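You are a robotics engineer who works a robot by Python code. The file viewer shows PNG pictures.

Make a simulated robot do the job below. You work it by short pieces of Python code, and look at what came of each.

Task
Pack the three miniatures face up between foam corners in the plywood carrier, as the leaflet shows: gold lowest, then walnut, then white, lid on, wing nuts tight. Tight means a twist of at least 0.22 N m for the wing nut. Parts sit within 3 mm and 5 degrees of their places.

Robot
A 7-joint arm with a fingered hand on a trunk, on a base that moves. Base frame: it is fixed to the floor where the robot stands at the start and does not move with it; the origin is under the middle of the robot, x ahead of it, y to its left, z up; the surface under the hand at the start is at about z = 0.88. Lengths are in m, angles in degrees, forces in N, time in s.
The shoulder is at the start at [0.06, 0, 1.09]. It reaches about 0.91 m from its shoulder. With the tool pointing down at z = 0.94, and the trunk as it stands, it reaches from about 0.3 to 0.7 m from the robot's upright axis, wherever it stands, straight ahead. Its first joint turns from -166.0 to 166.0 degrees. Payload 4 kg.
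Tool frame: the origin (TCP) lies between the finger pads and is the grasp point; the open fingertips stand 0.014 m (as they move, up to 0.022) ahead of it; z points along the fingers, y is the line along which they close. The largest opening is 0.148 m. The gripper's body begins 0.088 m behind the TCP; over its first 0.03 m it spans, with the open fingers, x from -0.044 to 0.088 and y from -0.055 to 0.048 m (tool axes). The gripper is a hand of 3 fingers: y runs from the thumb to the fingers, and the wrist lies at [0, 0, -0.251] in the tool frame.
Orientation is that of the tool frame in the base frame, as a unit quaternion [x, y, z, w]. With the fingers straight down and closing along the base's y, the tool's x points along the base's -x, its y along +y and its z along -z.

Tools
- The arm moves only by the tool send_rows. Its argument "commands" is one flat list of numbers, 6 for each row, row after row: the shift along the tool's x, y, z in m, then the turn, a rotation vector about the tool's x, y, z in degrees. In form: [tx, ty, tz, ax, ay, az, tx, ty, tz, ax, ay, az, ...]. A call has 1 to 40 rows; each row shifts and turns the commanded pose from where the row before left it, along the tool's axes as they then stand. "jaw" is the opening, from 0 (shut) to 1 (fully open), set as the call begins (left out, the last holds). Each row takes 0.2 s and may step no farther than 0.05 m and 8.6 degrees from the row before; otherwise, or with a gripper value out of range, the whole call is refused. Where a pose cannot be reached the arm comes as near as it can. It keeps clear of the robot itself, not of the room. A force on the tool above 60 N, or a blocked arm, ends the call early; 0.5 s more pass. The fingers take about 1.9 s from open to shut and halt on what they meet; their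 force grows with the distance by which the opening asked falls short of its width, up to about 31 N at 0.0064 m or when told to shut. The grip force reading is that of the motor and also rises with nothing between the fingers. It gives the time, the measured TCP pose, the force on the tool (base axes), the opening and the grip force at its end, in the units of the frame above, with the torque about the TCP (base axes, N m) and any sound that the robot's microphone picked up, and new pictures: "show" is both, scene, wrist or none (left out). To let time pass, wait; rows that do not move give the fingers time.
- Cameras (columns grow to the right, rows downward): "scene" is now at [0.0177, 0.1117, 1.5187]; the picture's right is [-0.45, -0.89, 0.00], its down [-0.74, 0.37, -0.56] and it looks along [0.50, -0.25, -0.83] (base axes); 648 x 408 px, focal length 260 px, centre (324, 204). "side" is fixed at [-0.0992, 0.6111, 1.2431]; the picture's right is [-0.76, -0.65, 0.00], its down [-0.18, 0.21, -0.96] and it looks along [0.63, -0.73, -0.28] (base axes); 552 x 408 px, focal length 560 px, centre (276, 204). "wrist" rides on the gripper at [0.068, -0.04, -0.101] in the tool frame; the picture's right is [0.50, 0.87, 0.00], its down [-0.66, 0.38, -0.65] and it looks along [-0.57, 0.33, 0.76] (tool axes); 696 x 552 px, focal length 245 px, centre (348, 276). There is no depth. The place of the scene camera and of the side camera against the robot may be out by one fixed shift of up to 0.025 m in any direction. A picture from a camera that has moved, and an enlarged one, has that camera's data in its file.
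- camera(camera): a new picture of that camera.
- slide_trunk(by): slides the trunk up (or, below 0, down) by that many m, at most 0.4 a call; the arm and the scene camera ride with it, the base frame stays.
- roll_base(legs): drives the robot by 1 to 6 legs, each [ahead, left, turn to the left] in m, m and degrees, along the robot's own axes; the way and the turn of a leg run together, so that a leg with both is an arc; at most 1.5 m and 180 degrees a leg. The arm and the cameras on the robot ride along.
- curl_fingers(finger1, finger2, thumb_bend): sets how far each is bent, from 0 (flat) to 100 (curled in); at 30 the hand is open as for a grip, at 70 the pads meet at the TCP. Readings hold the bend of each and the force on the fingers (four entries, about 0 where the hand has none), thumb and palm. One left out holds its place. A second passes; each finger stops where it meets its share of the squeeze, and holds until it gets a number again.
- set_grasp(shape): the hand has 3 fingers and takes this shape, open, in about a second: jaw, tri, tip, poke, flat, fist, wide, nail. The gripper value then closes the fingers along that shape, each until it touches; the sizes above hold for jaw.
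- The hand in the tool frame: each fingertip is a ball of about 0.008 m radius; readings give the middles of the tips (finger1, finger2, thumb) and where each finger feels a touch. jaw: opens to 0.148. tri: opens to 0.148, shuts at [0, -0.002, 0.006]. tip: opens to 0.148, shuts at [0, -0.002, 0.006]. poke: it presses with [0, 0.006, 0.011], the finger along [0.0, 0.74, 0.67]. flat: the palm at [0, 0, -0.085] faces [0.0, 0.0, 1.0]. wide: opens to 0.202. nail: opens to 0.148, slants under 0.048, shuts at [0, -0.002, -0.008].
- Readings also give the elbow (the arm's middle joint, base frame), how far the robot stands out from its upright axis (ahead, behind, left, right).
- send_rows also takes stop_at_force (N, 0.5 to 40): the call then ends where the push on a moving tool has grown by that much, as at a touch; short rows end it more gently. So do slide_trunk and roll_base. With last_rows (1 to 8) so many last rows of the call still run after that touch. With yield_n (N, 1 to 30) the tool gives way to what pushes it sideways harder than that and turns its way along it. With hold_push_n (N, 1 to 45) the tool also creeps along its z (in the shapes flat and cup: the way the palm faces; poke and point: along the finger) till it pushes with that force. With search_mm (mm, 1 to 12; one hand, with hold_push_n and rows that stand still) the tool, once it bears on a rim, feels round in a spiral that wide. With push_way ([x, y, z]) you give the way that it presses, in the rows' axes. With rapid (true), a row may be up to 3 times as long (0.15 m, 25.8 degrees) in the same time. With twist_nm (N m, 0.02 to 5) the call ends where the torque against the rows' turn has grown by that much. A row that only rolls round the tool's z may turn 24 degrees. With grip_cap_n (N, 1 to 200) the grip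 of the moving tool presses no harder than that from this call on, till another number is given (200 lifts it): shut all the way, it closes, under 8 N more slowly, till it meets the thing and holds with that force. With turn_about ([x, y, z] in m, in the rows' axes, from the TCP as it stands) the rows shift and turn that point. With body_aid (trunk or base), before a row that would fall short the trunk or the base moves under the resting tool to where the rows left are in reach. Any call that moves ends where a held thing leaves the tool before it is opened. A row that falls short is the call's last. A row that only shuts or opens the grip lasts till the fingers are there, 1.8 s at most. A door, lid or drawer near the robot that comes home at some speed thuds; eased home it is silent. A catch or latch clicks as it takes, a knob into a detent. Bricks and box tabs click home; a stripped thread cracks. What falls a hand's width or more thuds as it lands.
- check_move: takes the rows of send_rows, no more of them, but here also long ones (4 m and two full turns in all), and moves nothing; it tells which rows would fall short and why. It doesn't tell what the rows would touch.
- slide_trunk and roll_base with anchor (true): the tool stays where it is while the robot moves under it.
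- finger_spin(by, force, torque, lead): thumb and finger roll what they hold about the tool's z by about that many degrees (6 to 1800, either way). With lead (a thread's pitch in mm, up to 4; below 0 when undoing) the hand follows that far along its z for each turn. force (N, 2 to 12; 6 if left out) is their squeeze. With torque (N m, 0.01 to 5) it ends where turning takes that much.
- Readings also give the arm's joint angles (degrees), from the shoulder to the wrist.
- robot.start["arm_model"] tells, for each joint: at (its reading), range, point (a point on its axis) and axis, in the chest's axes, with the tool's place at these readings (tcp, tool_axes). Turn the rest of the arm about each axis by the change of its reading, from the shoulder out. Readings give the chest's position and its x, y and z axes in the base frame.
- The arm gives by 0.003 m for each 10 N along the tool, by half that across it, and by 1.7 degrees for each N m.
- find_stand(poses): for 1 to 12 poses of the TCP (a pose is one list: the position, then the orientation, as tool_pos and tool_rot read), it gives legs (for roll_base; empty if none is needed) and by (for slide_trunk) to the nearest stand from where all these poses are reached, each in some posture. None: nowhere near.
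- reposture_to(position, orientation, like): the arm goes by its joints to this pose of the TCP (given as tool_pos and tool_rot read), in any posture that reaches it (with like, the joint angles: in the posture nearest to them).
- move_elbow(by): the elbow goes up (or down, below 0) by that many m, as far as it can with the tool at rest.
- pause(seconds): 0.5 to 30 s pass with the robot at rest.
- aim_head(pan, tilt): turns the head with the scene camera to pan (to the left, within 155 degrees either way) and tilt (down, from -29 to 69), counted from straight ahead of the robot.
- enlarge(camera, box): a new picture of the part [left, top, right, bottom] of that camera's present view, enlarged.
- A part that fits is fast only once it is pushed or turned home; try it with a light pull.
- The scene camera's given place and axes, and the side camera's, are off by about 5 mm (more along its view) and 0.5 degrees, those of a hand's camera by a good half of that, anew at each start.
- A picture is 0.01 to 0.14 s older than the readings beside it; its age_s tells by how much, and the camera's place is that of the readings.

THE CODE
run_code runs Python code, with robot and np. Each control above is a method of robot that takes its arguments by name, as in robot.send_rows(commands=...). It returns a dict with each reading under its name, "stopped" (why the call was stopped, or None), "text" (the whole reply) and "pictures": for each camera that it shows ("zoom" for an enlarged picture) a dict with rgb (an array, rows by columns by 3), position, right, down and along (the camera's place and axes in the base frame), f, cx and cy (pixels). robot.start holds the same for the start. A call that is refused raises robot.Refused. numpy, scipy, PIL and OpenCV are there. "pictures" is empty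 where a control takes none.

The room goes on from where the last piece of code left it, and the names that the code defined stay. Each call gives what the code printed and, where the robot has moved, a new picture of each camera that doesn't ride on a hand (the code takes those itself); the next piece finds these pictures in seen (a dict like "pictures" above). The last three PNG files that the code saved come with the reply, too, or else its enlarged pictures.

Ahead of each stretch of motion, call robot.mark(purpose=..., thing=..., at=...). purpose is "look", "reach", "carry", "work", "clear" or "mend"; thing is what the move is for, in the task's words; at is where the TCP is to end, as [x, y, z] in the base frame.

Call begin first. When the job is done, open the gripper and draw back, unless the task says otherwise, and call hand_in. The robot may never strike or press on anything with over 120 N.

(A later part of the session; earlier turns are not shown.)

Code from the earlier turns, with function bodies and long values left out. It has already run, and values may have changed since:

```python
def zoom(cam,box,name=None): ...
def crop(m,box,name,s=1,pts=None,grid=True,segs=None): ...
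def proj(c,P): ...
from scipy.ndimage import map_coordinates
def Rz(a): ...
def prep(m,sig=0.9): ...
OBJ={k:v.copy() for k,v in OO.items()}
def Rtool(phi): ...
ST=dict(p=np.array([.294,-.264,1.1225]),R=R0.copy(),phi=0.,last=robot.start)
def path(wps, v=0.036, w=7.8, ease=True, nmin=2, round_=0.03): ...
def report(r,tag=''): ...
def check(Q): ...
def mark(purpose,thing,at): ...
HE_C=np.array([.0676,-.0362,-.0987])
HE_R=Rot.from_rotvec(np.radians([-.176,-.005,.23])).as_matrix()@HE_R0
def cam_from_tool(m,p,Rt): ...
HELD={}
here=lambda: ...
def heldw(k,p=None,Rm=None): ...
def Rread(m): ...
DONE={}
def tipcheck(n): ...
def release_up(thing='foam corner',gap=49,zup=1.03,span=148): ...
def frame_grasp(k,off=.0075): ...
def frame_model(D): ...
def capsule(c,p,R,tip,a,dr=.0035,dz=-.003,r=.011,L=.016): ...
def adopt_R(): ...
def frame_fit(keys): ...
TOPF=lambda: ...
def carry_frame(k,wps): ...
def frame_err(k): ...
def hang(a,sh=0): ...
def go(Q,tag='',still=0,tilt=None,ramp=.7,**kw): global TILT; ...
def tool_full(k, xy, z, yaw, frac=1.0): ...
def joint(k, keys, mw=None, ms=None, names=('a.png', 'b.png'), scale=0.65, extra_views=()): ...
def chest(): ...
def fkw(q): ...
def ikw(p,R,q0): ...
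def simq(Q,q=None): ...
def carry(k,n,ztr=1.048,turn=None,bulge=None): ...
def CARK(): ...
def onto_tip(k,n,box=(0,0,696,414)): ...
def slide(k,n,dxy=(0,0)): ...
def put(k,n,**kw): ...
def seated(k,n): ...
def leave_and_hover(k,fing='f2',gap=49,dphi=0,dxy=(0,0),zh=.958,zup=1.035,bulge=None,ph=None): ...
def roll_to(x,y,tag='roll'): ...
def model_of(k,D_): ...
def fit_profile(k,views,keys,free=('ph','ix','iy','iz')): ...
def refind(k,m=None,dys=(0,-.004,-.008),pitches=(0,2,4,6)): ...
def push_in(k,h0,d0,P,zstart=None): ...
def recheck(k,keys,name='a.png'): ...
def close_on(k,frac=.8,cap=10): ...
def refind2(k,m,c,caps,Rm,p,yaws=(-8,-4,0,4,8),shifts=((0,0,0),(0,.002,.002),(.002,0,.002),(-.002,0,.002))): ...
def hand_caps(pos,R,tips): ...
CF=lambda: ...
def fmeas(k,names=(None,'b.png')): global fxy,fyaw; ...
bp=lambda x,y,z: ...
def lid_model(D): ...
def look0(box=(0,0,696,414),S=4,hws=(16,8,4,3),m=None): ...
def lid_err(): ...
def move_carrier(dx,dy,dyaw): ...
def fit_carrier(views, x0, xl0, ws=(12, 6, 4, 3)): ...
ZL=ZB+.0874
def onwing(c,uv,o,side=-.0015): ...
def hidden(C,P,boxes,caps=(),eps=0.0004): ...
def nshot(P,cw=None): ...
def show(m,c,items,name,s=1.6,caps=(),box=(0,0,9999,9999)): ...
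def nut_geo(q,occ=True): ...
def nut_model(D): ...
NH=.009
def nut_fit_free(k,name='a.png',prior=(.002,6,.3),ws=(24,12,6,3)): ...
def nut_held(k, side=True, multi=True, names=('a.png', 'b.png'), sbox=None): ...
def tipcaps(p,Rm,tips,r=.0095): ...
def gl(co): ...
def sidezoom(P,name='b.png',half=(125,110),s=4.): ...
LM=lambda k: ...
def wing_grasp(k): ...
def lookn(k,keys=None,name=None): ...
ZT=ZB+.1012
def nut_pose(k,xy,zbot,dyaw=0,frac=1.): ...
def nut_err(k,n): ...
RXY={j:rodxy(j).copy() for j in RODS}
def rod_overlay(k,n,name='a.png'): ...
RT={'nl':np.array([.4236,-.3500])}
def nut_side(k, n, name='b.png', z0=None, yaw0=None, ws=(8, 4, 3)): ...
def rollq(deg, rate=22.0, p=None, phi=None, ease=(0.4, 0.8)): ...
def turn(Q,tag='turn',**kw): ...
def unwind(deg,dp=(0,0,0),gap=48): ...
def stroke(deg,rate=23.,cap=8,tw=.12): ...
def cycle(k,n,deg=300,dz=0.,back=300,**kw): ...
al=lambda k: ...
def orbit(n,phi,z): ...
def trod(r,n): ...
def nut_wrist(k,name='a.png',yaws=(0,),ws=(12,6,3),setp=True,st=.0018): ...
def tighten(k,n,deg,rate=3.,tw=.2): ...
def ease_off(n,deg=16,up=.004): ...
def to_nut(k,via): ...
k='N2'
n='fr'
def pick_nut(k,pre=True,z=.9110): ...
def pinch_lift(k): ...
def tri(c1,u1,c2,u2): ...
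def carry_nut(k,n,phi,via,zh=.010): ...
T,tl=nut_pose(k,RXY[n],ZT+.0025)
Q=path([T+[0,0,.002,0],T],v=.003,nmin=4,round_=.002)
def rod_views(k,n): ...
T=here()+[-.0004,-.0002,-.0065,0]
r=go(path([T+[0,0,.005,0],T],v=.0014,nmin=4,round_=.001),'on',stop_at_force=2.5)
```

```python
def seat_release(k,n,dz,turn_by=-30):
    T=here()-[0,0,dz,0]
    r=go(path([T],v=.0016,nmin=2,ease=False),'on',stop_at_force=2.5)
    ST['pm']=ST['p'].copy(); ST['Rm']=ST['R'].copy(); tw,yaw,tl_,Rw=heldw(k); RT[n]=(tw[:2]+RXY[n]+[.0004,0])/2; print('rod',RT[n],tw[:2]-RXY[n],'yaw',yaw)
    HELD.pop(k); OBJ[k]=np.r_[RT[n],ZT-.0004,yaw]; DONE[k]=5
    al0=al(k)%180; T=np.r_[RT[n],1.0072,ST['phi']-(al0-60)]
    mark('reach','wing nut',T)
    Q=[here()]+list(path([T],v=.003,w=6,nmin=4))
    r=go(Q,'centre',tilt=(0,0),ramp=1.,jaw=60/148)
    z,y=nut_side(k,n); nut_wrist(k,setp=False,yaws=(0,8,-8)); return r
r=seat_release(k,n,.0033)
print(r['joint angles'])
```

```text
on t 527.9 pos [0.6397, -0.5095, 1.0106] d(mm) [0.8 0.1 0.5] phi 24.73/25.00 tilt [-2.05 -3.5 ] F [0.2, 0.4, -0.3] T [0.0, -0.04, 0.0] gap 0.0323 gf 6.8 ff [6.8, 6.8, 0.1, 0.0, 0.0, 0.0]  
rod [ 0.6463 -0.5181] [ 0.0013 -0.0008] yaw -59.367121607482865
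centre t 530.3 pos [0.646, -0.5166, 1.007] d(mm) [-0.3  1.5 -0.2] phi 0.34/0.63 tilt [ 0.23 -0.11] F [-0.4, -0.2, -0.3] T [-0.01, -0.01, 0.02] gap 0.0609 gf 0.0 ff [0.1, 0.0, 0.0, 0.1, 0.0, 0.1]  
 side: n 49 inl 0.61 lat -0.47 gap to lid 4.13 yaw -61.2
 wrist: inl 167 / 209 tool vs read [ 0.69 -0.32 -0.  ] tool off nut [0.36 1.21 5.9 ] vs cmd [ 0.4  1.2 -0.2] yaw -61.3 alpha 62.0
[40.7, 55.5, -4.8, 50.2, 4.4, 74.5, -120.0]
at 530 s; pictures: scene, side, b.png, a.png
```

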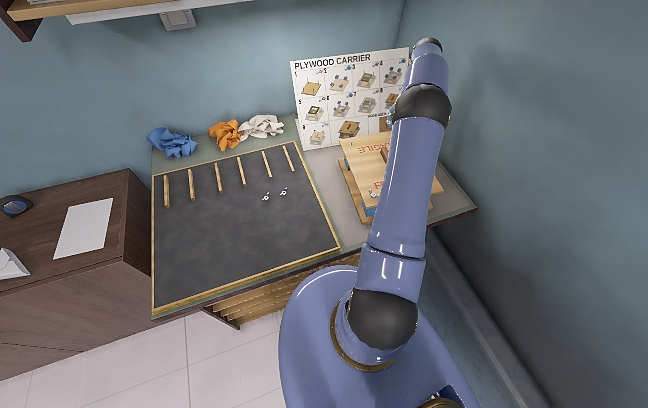

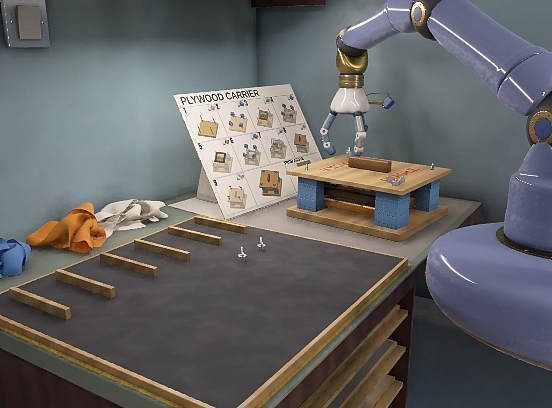

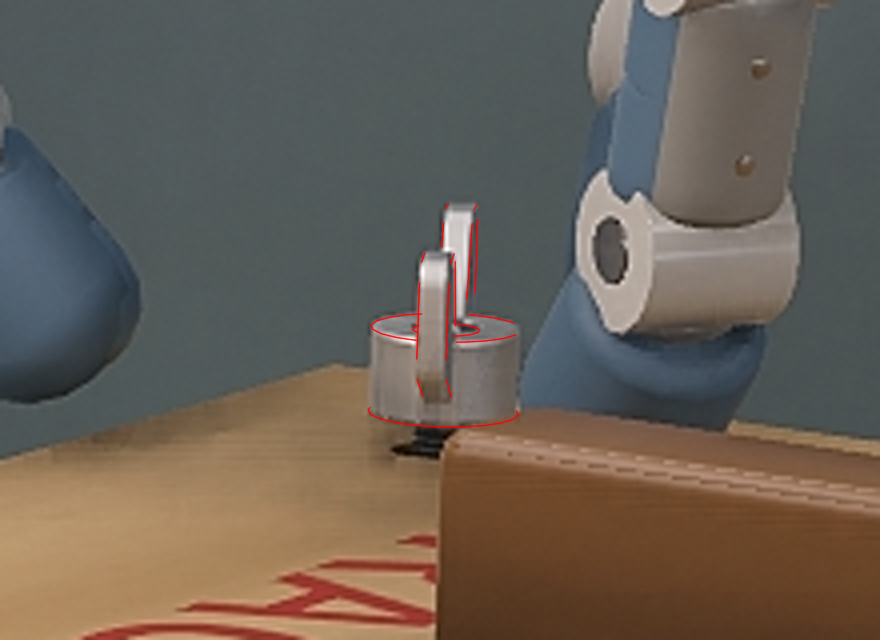

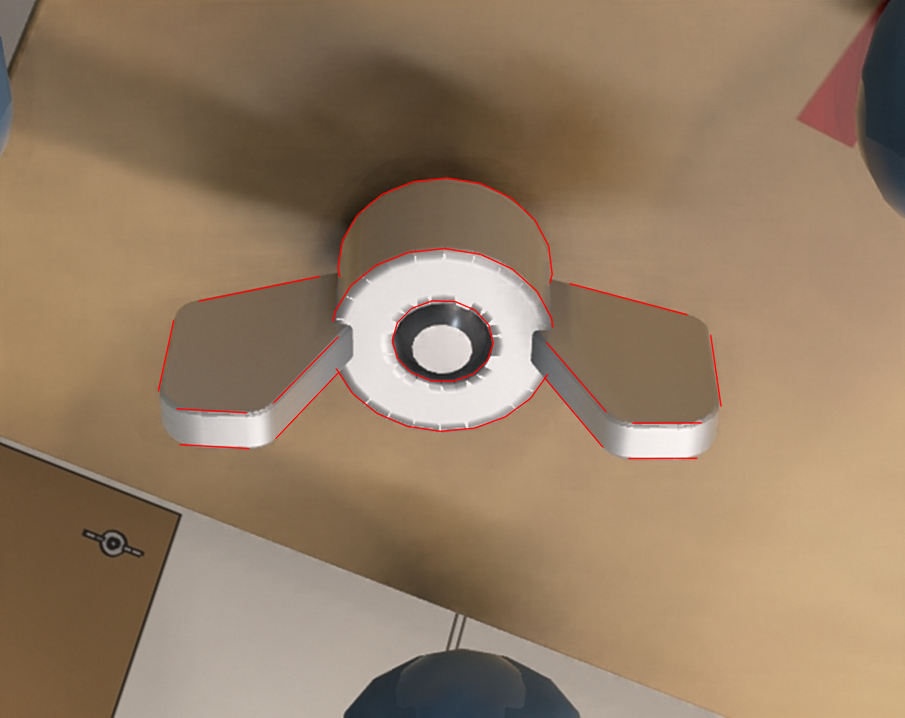

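```python
def thumb_pose(n,th,rad,z,rt=.028):
    # hand pose (phi fixed) with the thumb's tip at polar angle th (tool axes, clockwise) and radius rad about the rod
    o=np.array([rad*np.cos(np.radians(th)),rad*np.sin(np.radians(th))+rt,0]); return np.r_[RT[n]+(Rtool(ST['phi'])@o)[:2],z,ST['phi']]
def start_and_spin(k,n,S=90,th1=990.):
    mark('work','wing nut',ST['p']); Y0[k]=OBJ[k][3]; ph0=ST['phi']
    r=turn([here()]+rollq(S,rate=18,ease=(.5,)),'start',jaw=10/148,grip_cap_n=8,twist_nm=.12)
    OBJ[k][3]-=ph0-ST['phi']
    if r['stopped']: return r
    a0=al(k)%180; z0=ST['p'][2]
    ths=[-90,-82,-62,-35]+list(np.linspace(-5,th1-40,32))+[th1-16,th1]; rads=[.028,.0255,.022,.0195]+[.019]*34
    Q=[here()]+[thumb_pose(n,t,r_,z0+.0015-.0015*i/37) for i,(t,r_) in enumerate(zip(ths[1:],rads[1:]))]
    c_=check(np.array(Q)); print(len(Q),c_); assert 'every row' in c_
    r=go(Q,'spin',jaw=39/148,grip_cap_n=30); print(r['fingertips'],r.get('touch'))
    OBJ[k][3]-=th1+31-a0; OBJ[k][2]=ZT-.0004-(Y0[k]-OBJ[k][3])/360*.00095
    z,y=nut_side(k,n); nut_wrist(k,setp=False,yaws=(0,10,-10)); print(np.round(ST['tipsn'],1),'turned %.0f'%(Y0[k]-OBJ[k][3])); return r
Y0={}
ST['p']=ST['p']+[.0002,.0007,0]
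r=go([np.r_[RT[n],1.0072,ST['phi']]],'c') if False else None
RT[n]=ST['p'][:2]-[.0002,.0007]
r=start_and_spin(k,n)
```

```text
start t 532.8 pos [0.6451, -0.5173, 1.0061] d(mm) [-1.4  0.1 -1.1] phi -89.84/-89.37 tilt [0. 0.] F [-1.6, -0.7, -1.0] T [-0.04, 0.02, 0.03] gap 0.0121 gf 5.7 ff [4.7, 5.6, 0.1, 0.0, 4.3, 0.1]  
  phi -89.4 q7 -36.3 [[0.0115, 0.005, 0.0047], [-0.0132, 0.007, 0.0051], [0.0004, -0.0128, 0.0067]] [[0.0061, 0.0065, 0.0058], [-0.0082, 0.0042, 0.0074], [0.0005, -0.0076, 0.0069]]
38 would fall short: row 8 (row 8: the arm is stretched; short by 0.008 m and 0.0 degrees; another posture of the arm reaches the last pose; with body_aid the robot looks for a place from which the rows are in reach)
Traceback (most recent call last):
  File "code191", line 20, in <module>
    r=start_and_spin(k,n)
  File "code191", line 12, in start_and_spin
    c_=check(np.array(Q)); print(len(Q),c_); assert 'every row' in c_
                                                    ^^^^^^^^^^^^^^^^^
AssertionError
at 533 s; pictures: scene, side
```

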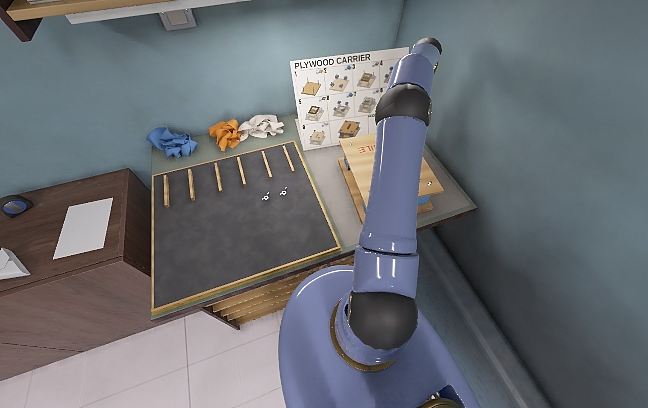

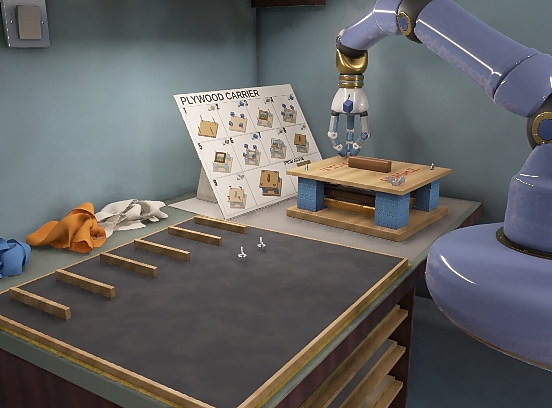

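```python
def thumb_pose(n,az,rad,z,phi,rt=.028):
    # hand pose with the thumb's tip at world azimuth az and radius rad about the rod
    return np.r_[RT[n]+rad*Rz(az)[:2,0]+rt*Rz(phi+90)[:2,0],z,phi]
SP={}
def spin1(k,n,U=70,A=1080.):
    # from the centred start grip; A: how far the thumb goes round (world), U: how far the hand turns back
    a0=al(k)%180; z0=ST['p'][2]; ph0=ST['phi']; az0=ph0-90
    ths=[8,28,55]+list(np.linspace(85,A-40,32))+[A-16,A]; rads=[.0255,.022,.0195]+[.019]*34
    Q=[here()]+[thumb_pose(n,az0-t,r_,z0+.0015-.0015*i/37,ph0+min(U,8.*(i+1))) for i,(t,r_) in enumerate(zip(ths,rads))]
    c_=check(np.array(Q)); print(len(Q),c_); assert 'every row' in c_
    r=go(Q,'spin',jaw=39/148,grip_cap_n=30); print(r['fingertips'],r.get('touch'),r['joint angles'])
    SP['az']=az0-A; OBJ[k][3]-=A-90+31-a0; OBJ[k][2]=ZT-.0004-(Y0[k]-OBJ[k][3])/360*.00095
    z,y=nut_side(k,n); nut_wrist(k,setp=False,yaws=(0,10,-10)); print(np.round(ST['tipsn'],1),'turned %.0f'%(Y0[k]-OBJ[k][3])); return r
r=spin1(k,n)
```

```text
38 every row is in reach
spin t 541.9 pos [0.6364, -0.4916, 1.0101] d(mm) [-0.2  0.3  2.9] phi -19.58/-19.37 tilt [-0.09  0.13] F [-1.0, 0.2, 0.2] T [-0.03, -0.01, 0.0] gap 0.0394 gf 0.0 ff [0.1, 0.0, 0.0, 0.0, 0.1, 0.0]  
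[[0.0238, 0.0123, 0.0066], [-0.0239, 0.014, 0.0059], [0.0004, -0.0274, 0.0065]] None [35.5, 50.6, -10.6, 59.4, 8.5, 70.7, -100.5]
Traceback (most recent call last):
  File "code192", line 13, in spin1
    z,y=nut_side(k,n); nut_wrist(k,setp=False,yaws=(0,10,-10)); print(np.round(ST['tipsn'],1),'turned %.0f'%(Y0[k]-OBJ[k][3])); return r
        ~~~~~~~~^^^^^
  File "code161", line 11, in nut_side
    s=least_squares(lambda x:np.r_[rob(eres(cs,place(NG,ps(x))[0],q),max(.7,w/5)),x/[.002,.003,20]],x,x_scale=[.001,.001,1]); x=s.x
  File "code161", line 11, in <lambda>
    s=least_squares(lambda x:np.r_[rob(eres(cs,place(NG,ps(x))[0],q),max(.7,w/5)),x/[.002,.003,20]],x,x_scale=[.001,.001,1]); x=s.x
                                       ~~~~^^^^^^^^^^^^^^^^^^^^^^^^^
  File "code10", line 73, in eres
    P=E[m['idx'],0]*(1-m['ts'])+E[m['idx'],1]*m['ts']
        ~^^^^^^^
TypeError: 'NoneType' object is not subscriptable
at 542 s; pictures: scene, side, 2243_zoom.png
```

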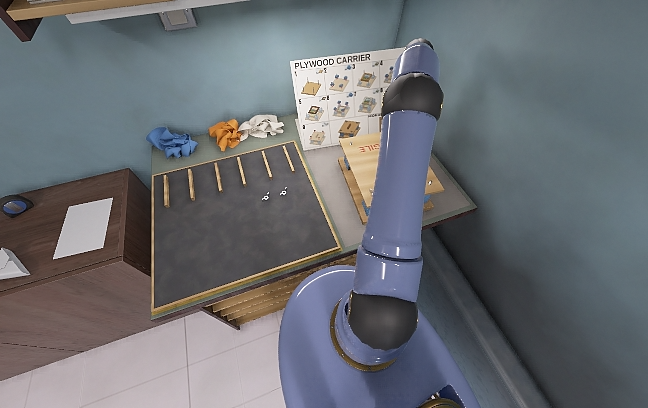

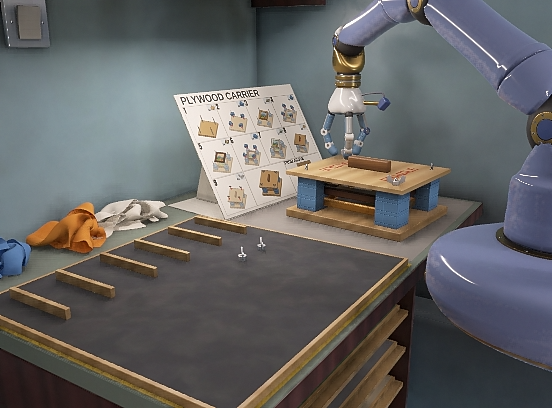

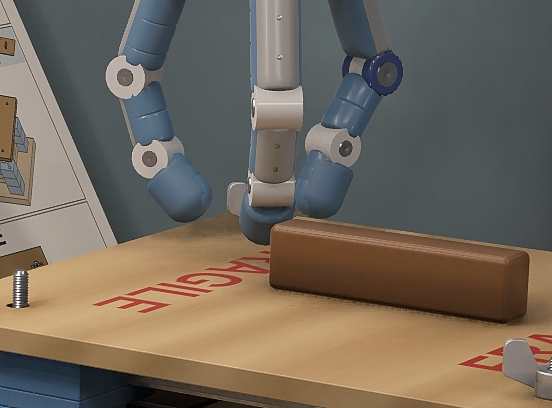

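```python
nut_wrist(k,setp=False,yaws=(0,10,-10)); print(np.round(ST['tipsn'],1),'turned %.0f'%(Y0[k]-OBJ[k][3]))
```

```text
wrist: inl 35 / 47 tool vs read [-2.07  1.23 -0.01] tool off nut [-12.01  27.76  11.76] vs cmd [-2.3  1.5  2.9] yaw -1100.0 alpha 0.6
[[-44.7  34.1   5.1]
 [  3.   36.1   5.7]
 [-21.   -5.5   5.4]] turned 1039
at 542 s; pictures: a.png
```

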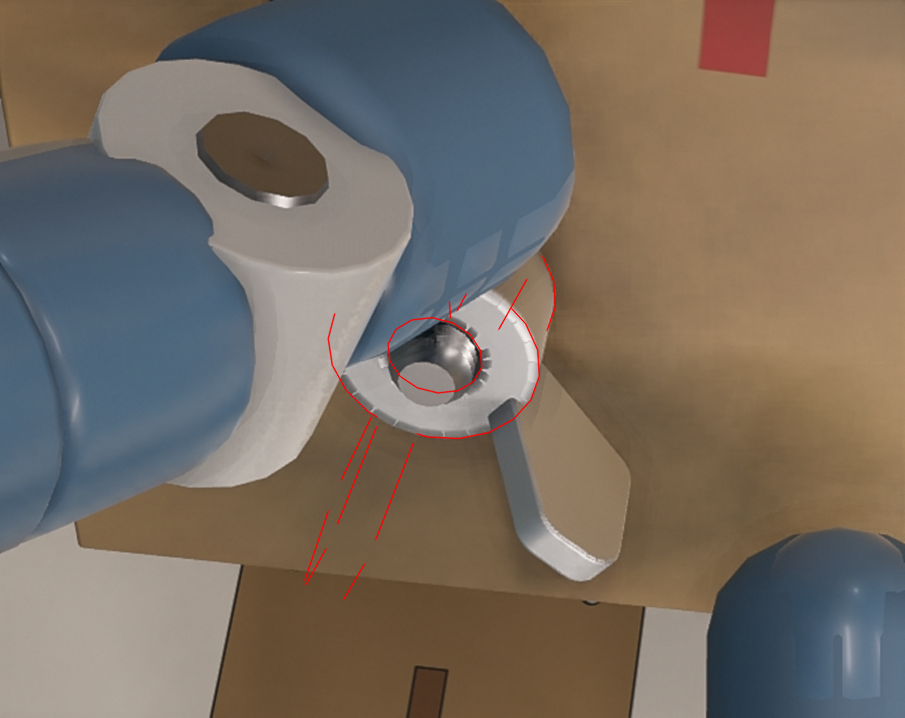

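```python
OBJ[k][3]=-1100+70
pt=nut_wrist(k,setp=False,yaws=(0,12,-12)); print(np.round(ST['tipsn'],1))
def tip_height(k,pt,name='c.png'):
    # how far the rod's flat tip stands over the hub's top, from the wrist zoom
    o=OBJ[k]; uv=proj(dict(R=HE_R@ST['R'].T,C=pt+ST['R']@HE_C,f=244.7,cx=348,cy=276),o[:3]); l=float(round(uv[0]-58)); t=float(round(uv[1]-46))
    m=zoom('wrist',[l,t,l+116,t+92]); c=cam_from_tool(m,pt,Rread(m)); g=prep(m).mean(2); a=np.radians(np.arange(0,360,10)); U=np.c_[np.cos(a),np.sin(a),0*a]; best=[]
    for h in np.arange(-1,6.5,.1):
        for dx in (-.15,0,.15):
            for r_ in (.0019,.002,.0021):
                lat=np.cross([0,0,1],o[:3]-c['C']); lat/=np.linalg.norm(lat); cen=o[:3]+[0,0,h*1e-3]+lat*dx*1e-3
                s=[map_coordinates(g,(proj(c,cen+U*(r_+e))-.5)[:,::-1].T,order=1) for e in (-.00015,.00015)]
                best.append((np.sqrt(abs(s[0]-s[1])).mean(),h,r_,cen))
    b=max(best,key=lambda q:q[0]); P=proj(c,b[3]+U*b[2]); u=proj(c,o[:3])
    if name: crop(m,[u[0]-110,u[1]-90,u[0]+110,u[1]+90],name,3,segs=[(P[i-1],P[i]) for i in range(0,len(P),2)],grid=False)
    print(' tip over hub %.1f mm, r %.1f, score %.1f'%(b[1],b[2]*1e3,b[0])); return b[1]
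tip_height(k,pt)
```

```text
wrist: inl 78 / 99 tool vs read [-2.06  1.22 -0.02] tool off nut [-12.    27.75  11.75] vs cmd [-2.3  1.5  2.8] yaw -1026.6 alpha -72.7
[[ 19.8  52.6   5.1]
 [ 35.5   7.5   5.7]
 [-11.2  18.5   5.4]]
 tip over hub 2.8 mm, r 2.0, score 5.4
at 542 s; pictures: a.png, c.png
```

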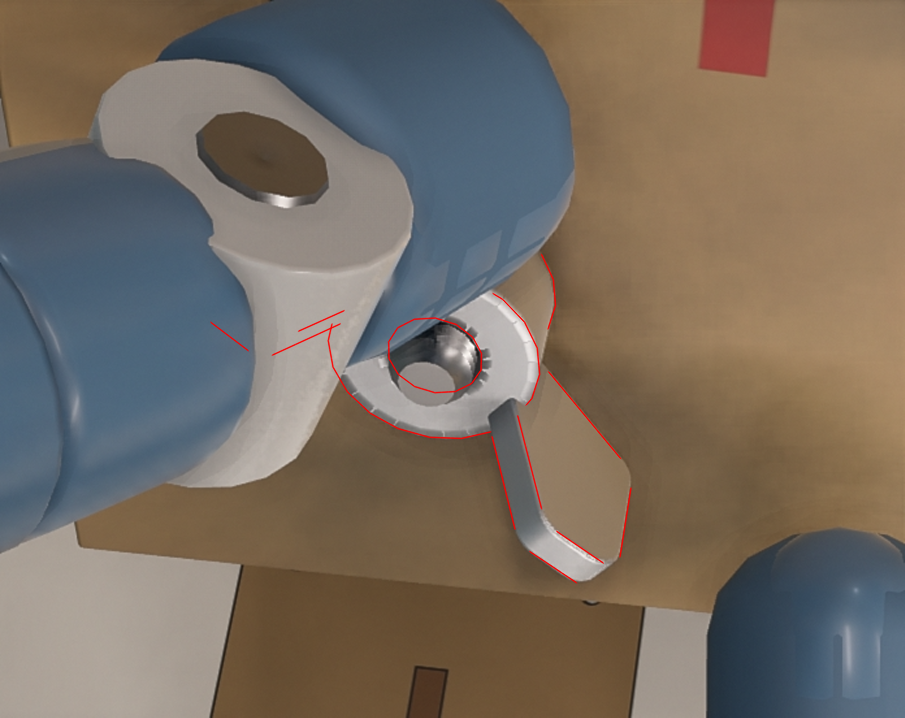

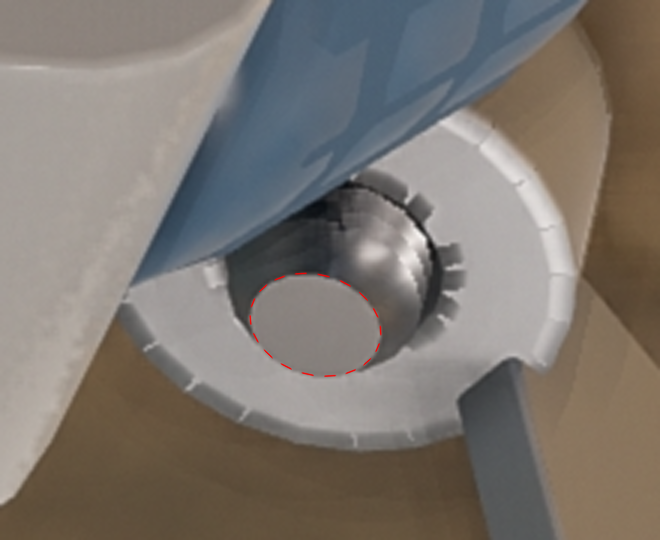

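```python
def spin2(k,n,A,U=0.,rad=.017,z1=1.0058,rate=25.,r_end=.016,**kw):
    z0=ST['p'][2]; ph0=ST['phi']; az0=SP['az']; N=int(np.ceil(A/rate))+2; w=np.ones(N); w[[0,-1]]=.35; w[[1,-2]]=.75; ths=np.cumsum(w)/w.sum()*A
    d=ST['p'][:2]-.028*Rz(ph0+90)[:2,0]-RT[n]; r0=np.linalg.norm(d)
    Q=[thumb_pose(n,az0-t,np.interp(t,[0,50,A-60,A],[r0,rad,rad,r_end]),np.interp(t,[0,50,A],[z0,z1+.001,z1]),ph0+U*t/A) for t in ths]
    c_=check(np.array(Q)); print(len(Q),c_); assert 'every row' in c_
    r=go(Q,'spin',**kw); print(r['fingertips'],r.get('touch'),r['joint angles']); SP['az']=az0-A
    return r
def gauge(k,n,yaws=(0,10,-10)):
    pt=nut_wrist(k,setp=False,yaws=yaws); print(np.round(ST['tipsn'],1)); h=tip_height(k,pt)
    try: nut_side(k,n)
    except Exception as e: print(' side hidden')
    return pt,h
ST['p']=ST['p']+[-.0012,.0008,.0018]
A=(SP['az']-(ST['phi']-79))%360+360; print(A)
r=spin2(k,n,A)
OBJ[k][3]-=A-87+2; OBJ[k][2]=ZT-.0036
pt,h=gauge(k,n); print('turned (upper guess) %.0f'%(Y0[k]-OBJ[k][3]-180))
```

```text
639.0
28 every row is in reach
spin t 548.0 pos [0.6582, -0.5051, 1.0069] d(mm) [4.9 2.4 1.1] phi -19.00/-19.37 tilt [-0.38 -0.17] F [12.3, 4.0, 4.7] T [-0.13, 0.06, 0.26] gap 0.0377 gf 0.0 ff [0.0, 0.0, 0.0, 0.0, 14.0, 0.0]  
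[[0.0238, 0.0123, 0.0066], [-0.0239, 0.014, 0.0059], [0.0004, -0.0259, 0.0054]] [None, None, [0.0057, -0.0303, 0.005]] [37.4, 56.6, -9.2, 47.9, 7.7, 75.7, -100.4]
 wrist: inl 25 / 45 tool vs read [-1.25 -0.52 -0.01] tool off nut [10.61 12.51  8.99] vs cmd [3.7 1.9 1.1] yaw -1580.8 alpha -58.6
[[-14.  -29.6   2.3]
 [-40.6  10.    3.1]
 [  6.1  10.3   3.7]]
 tip over hub 0.1 mm, r 2.0, score 1.7
 side: n 16 inl 0.62 lat -0.47 gap to lid 1.14 yaw -1588.0
turned (upper guess) 1339
at 548 s; pictures: scene, side, a.png, c.png, b.png
```

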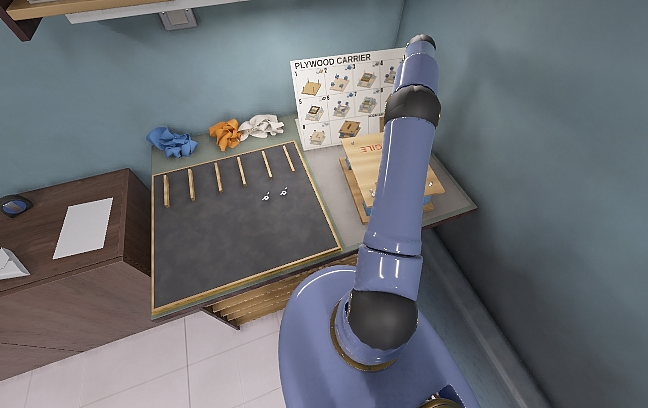

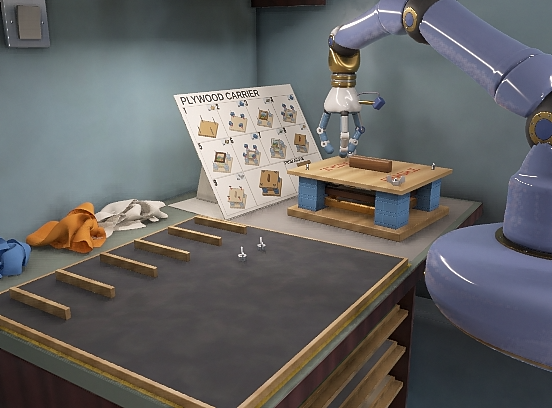

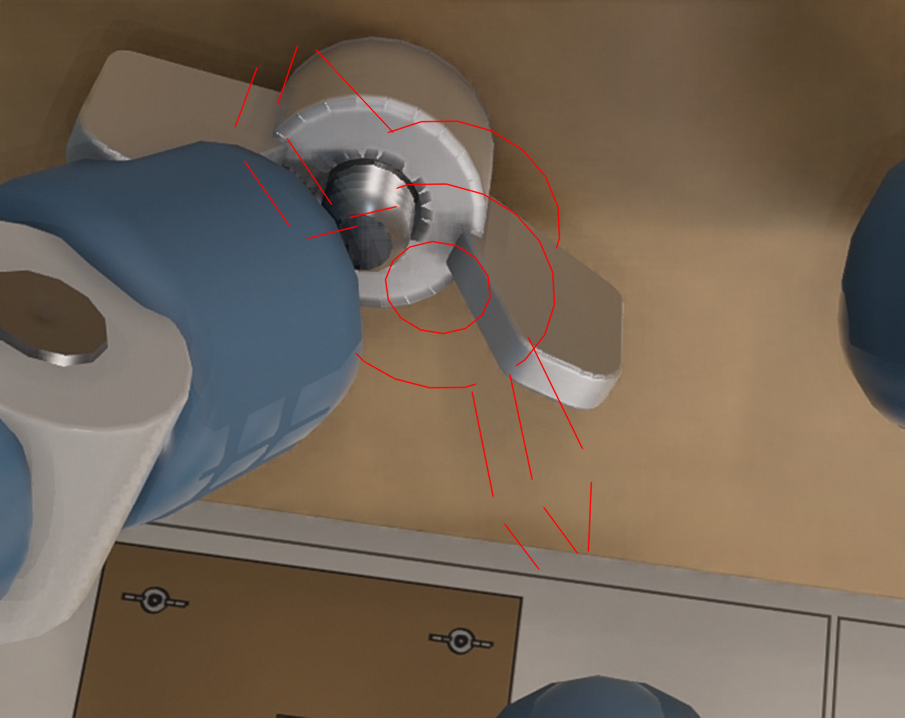

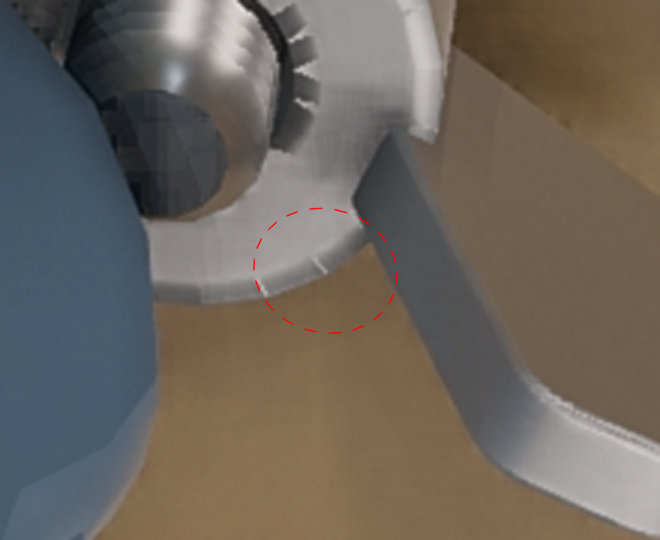

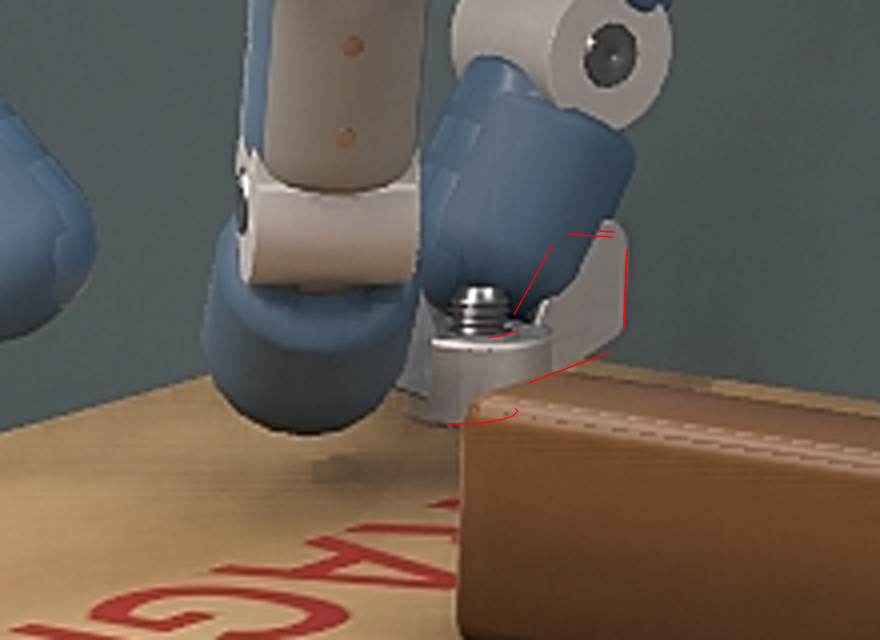

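```python
o_=OBJ[k].copy()
OBJ[k][3]=ST['phi']+90-1620; OBJ[k][2]=ZL+NH; OBJ[k][:2]=RT[n]+[-.0055,-.002]
pt,h=gauge(k,n,yaws=(0,6,-6))
```

```text
wrist: inl 80 / 166 tool vs read [-2.46  2.56  0.1 ] tool off nut [14.9  17.59 10.31] vs cmd [2.4 5.  1.2] yaw -1547.3 alpha 87.9
[[-34.2 -14.4   3.6]
 [-34.4  33.3   4.4]
 [  4.7   7.8   5. ]]
 tip over hub 4.1 mm, r 1.9, score 3.7
 side: n 17 inl 0.71 lat -0.68 gap to lid 1.44 yaw -1539.5
at 548 s; pictures: a.png, c.png, b.png
```

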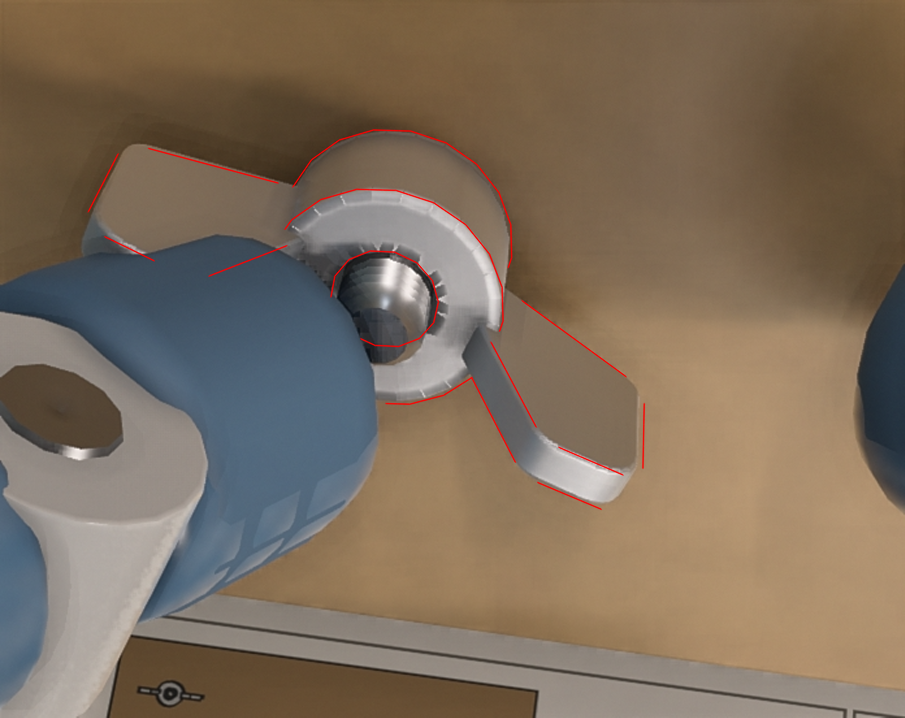

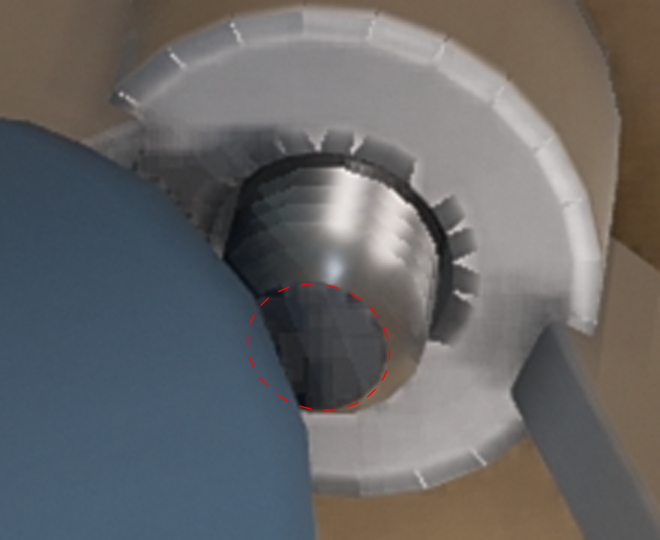

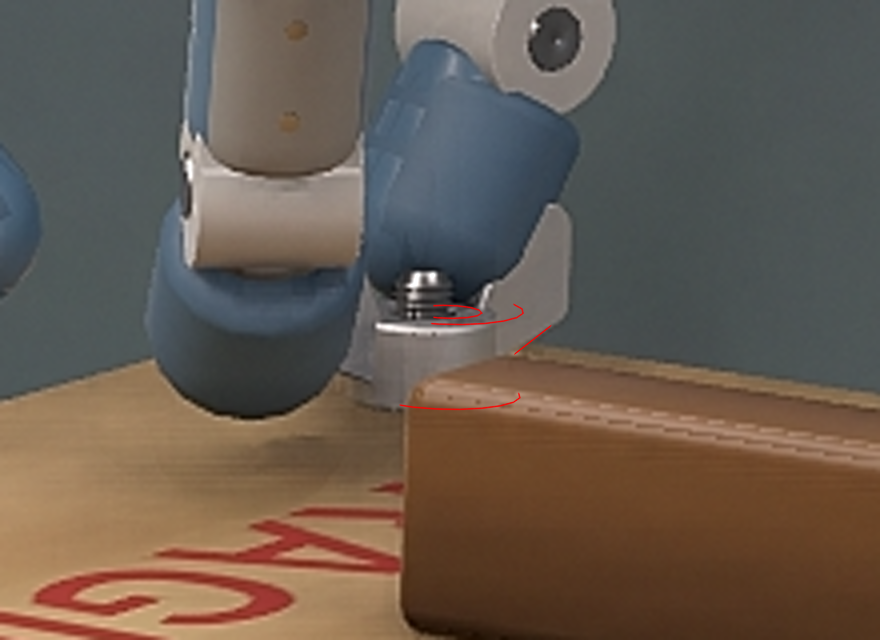

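```python
RT[n]=np.array(ST['last']['tool_pos'][:2])-[.0149,.0176]+[.0003,.0003]; OBJ[k][:2]=RT[n]
def couple_pose(k,n,alpha=-59.,z=1.0052):
    ph=ST['phi']+((alpha-al(k)+90)%180-90); return orbit(n,ph,z)
T=couple_pose(k,n,-58); print(T,here())
mark('mend','wing nut',T)
p0=here(); th0=p0[:2]-.028*Rz(p0[3]+90)[:2,0]; th1=T[:2]-.028*Rz(T[3]+90)[:2,0]; Q=[]
for f,g in ((.5,.2),(.9,.45),(1,.7),(1,.9),(1,1)):
    ph=p0[3]+(T[3]-p0[3])*g; Q.append(np.r_[th0+(th1-th0)*f+.028*Rz(ph+90)[:2,0],p0[2]+(T[2]-p0[2])*g,ph])
print(check(np.array(Q)))
r=go(Q,'ease')
pt,h=gauge(k,n,yaws=(0,6,-6))
```

```text
[ 0.6434 -0.5098  1.0052 14.7434] [  0.6533  -0.5075   1.0058 -19.3671]
every row is in reach
ease t 549.4 pos [0.6437, -0.5094, 1.0068] d(mm) [0.3 0.4 1.6] phi 14.70/14.74 tilt [-0.13  0.1 ] F [-0.9, 0.6, -0.2] T [0.0, -0.03, 0.04] gap 0.0394 gf 0.1 ff [0.0, 0.0, 0.0, 0.1, 0.1, 0.0]  
 wrist: inl 106 / 178 tool vs read [-1.11 -0.09 -0.12] tool off nut [-1.01 12.91  9.98] vs cmd [-0.8  0.3  1.5] yaw -1547.2 alpha -58.1
[[ -9.9 -31.5   3.4]
 [-36.5   8.1   4. ]
 [ 11.6   9.4   3.8]]
 tip over hub 4.5 mm, r 2.0, score 6.0
 side: n 36 inl 0.50 lat 0.50 gap to lid 0.36 yaw -1546.3
at 549 s; pictures: scene, side, a.png, c.png, b.png
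```

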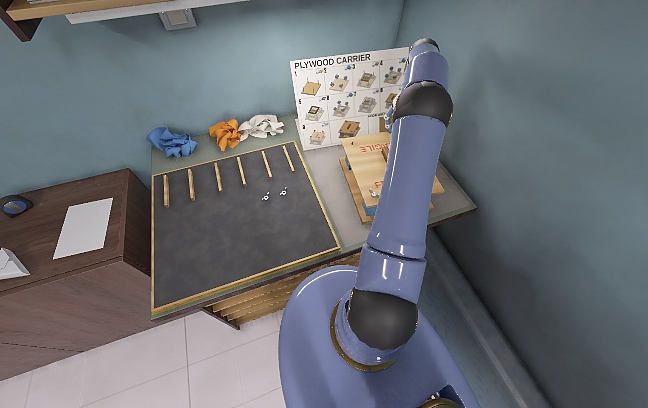

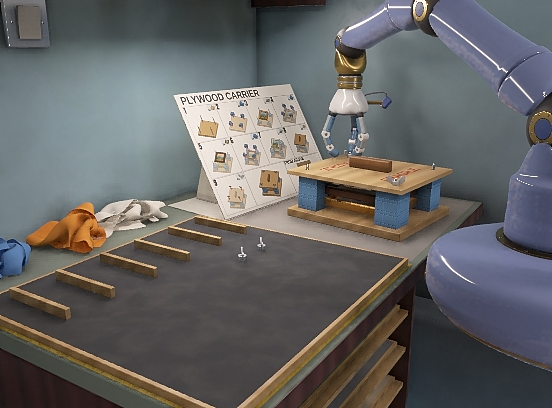

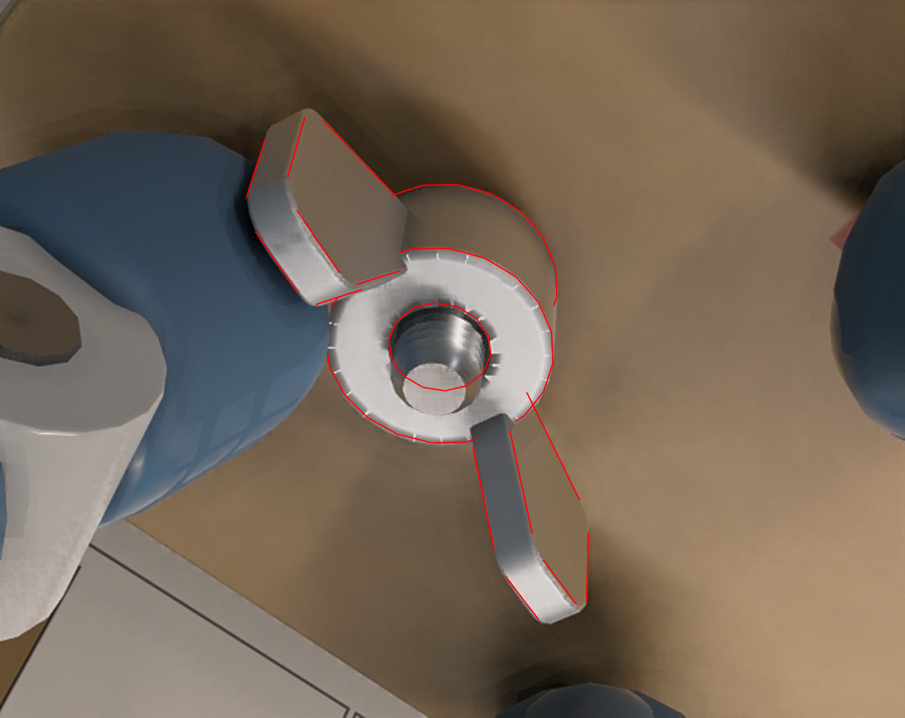

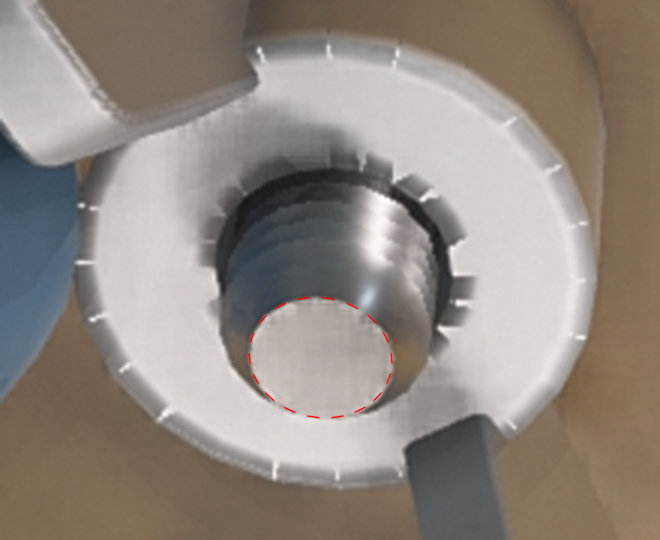

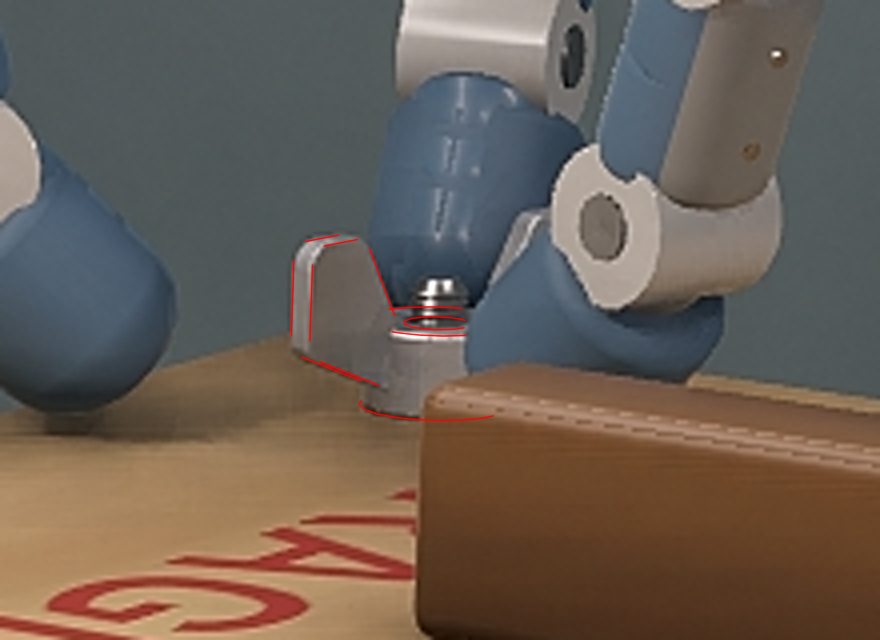

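```python
def tighten2(k,n,deg,z=1.0048,fast=0,tw=.31,rate=3.5):
    p0=here(); angs=list(np.arange(8.,fast+.1,8.)); angs+=list(np.arange((angs[-1] if angs else 0)+rate,deg+.01,rate)); e=p0-orbit(n,p0[3],z)
    Q=[orbit(n,p0[3]-a,z)+e*max(0,1-(i+1)/3) for i,a in enumerate(angs)]; c_=check(np.array(Q)); print(len(Q),c_); assert 'every row' in c_ and len(Q)<=40
    a0=al(k); r=turn(Q,'tighten',twist_nm=tw); OBJ[k][3]=OBJ[k][3]-(p0[3]-ST['phi'])+(a0+76)
    nut_wrist(k,setp=False,yaws=(0,6,-6)); print(np.round(ST['tipsn'],1)); ff=r['finger forces']
    print('  twist about the rod %.3f, from fingers %.3f, turned %.0f'%(trod(r,n),(ff[0]*abs(ST['tipsn'][0,0])+ff[4]*abs(ST['tipsn'][2,0]))/1e3,Y0[k]-OBJ[k][3])); return r
ST['p']=ST['p']+[.0001,.0002,.001]; RT[n]=np.array([.6445,-.5224]); OBJ[k][:2]=RT[n]
mark('work','wing nut',ST['p'])
r=robot.curl_fingers(finger1=71.5); report(r,'curl'); print(r['fingertips'],r.get('touch'))
r=tighten2(k,n,100)
```

```text
curl t 550.2 pos [0.6437, -0.5094, 1.0069] d(mm) [0.2 0.2 0.7] phi 14.48/14.74 tilt [-0.13  0.1 ] F [-0.3, -0.2, 0.4] T [0.0, 0.0, -0.02] gap 0.0167 gf 0.1 ff [0.1, 0.0, 0.0, 0.1, 0.1, 0.0]  
[[0.0062, 0.0038, 0.0046], [-0.0239, 0.014, 0.0059], [0.0004, -0.0276, 0.0062]] None
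28 every row is in reach
tighten t 556.6 pos [0.6562, -0.5184, 1.0051] d(mm) [-0.8  5.6  0.3] phi -50.46/-83.26 tilt [0. 0.] F [0.3, 0.6, 1.3] T [-0.04, 0.01, 0.22] gap 0.0176 gf 6.4 ff [6.9, 0.0, 0.0, 0.0, 6.6, 0.1] STOP stopped in row 20: the torque grew by the amount asked; the commanded pose is now the measured one
  phi -50.5 q7 -72.1 [[0.0077, 0.0031, 0.0047], [-0.0239, 0.014, 0.0059], [0.0004, -0.028, 0.0052]] [[0.0006, 0.0021, 0.0051], None, [0.0051, -0.0271, 0.006]]
 wrist: inl 99 / 151 tool vs read [-0.2   1.79 -0.06] tool off nut [11.5   5.79  8.34] vs cmd [-0.2  1.8 -0.1] yaw -1593.4 alpha -77.0
[[-14.2  -8.2   3.7]
 [-31.9  20.1   2.4]
 [ 14.5   5.8   3.1]]
  twist about the rod 0.226, from fingers 0.193, turned 1532
at 557 s; pictures: scene, side, a.png
```

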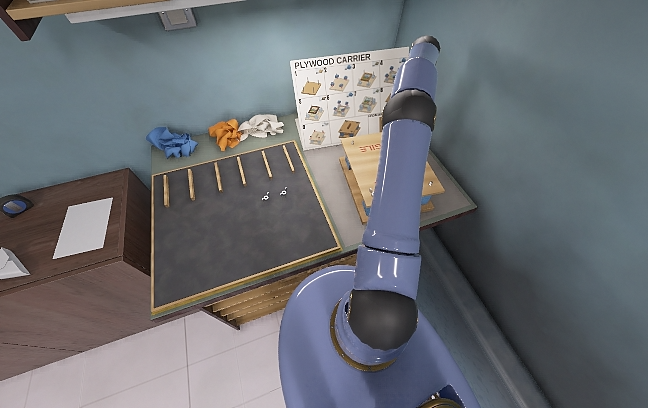

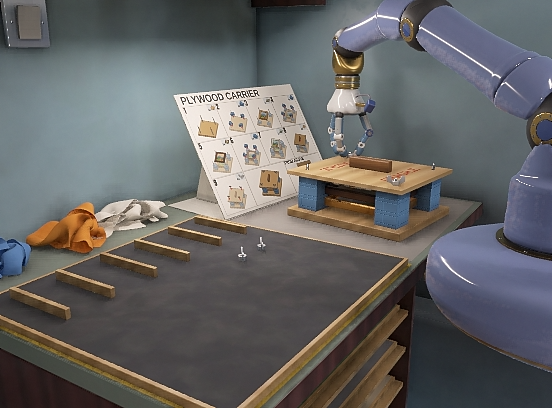

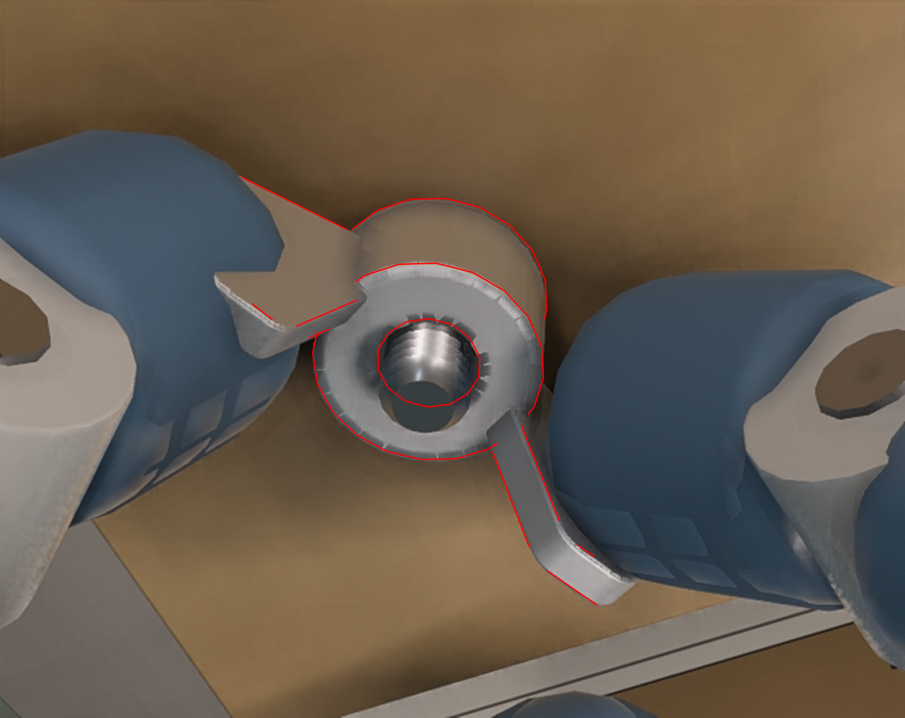

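```python
RT[n]=np.array([.6447,-.5238]); OBJ[k][:2]=RT[n]
def more(k,n,deg,tw=.2,bias=.0006):
    p0=ST['p'].copy(); ph=ST['phi']; d=np.r_[p0[:2]-RT[n],0]; b=Rtool(ph)@np.array([-.866,-.5,0])*bias
    Q=[np.r_[np.r_[RT[n],p0[2]]+Rz(-a)@(d+b),ph-a] for a in np.linspace(0,deg,int(np.ceil(deg/3.2))+1)[1:]]
    r=turn(Q,'tighten',twist_nm=tw); OBJ[k][3]-=(ph-ST['phi'])*.78
    nut_wrist(k,setp=False,yaws=(0,5,-5)); print(np.round(ST['tipsn'],1)); ff=r['finger forces']
    print('  twist about the rod %.3f, from fingers %.3f, turned %.0f'%(trod(r,n),(ff[0]*abs(ST['tipsn'][0,0])+ff[4]*abs(ST['tipsn'][2,0]))/1e3,Y0[k]-OBJ[k][3])); return r
r=more(k,n,28)
```

```text
tighten t 560.3 pos [0.6576, -0.5223, 1.0042] d(mm) [ 0.4  2.7 -0.9] phi -71.20/-78.46 tilt [0.2  0.28] F [-0.1, -0.6, -0.5] T [-0.02, 0.02, 0.31] gap 0.0184 gf 10.0 ff [10.4, 0.0, 0.0, 0.1, 10.1, 0.0] STOP stopped in row 8: the torque grew by the amount asked; the commanded pose is now the measured one
  phi -71.2 q7 -52.4 [[0.0073, 0.0043, 0.0053], [-0.0239, 0.014, 0.0059], [0.0004, -0.028, 0.0052]] [[0.0021, 0.0021, 0.0049], None, [0.0047, -0.0279, 0.0058]]
 wrist: inl 108 / 148 tool vs read [-0.02 -0.7  -0.02] tool off nut [12.88  0.8   7.48] vs cmd [-0.  -0.7 -0. ] yaw -1612.2 alpha -79.0
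[[-15.7  -7.1   2.2]
 [-31.1  21.7   1.4]
 [ 14.7   5.9   2.4]]
  twist about the rod 0.302, from fingers 0.312, turned 1551
at 560 s; pictures: scene, side, a.png
```

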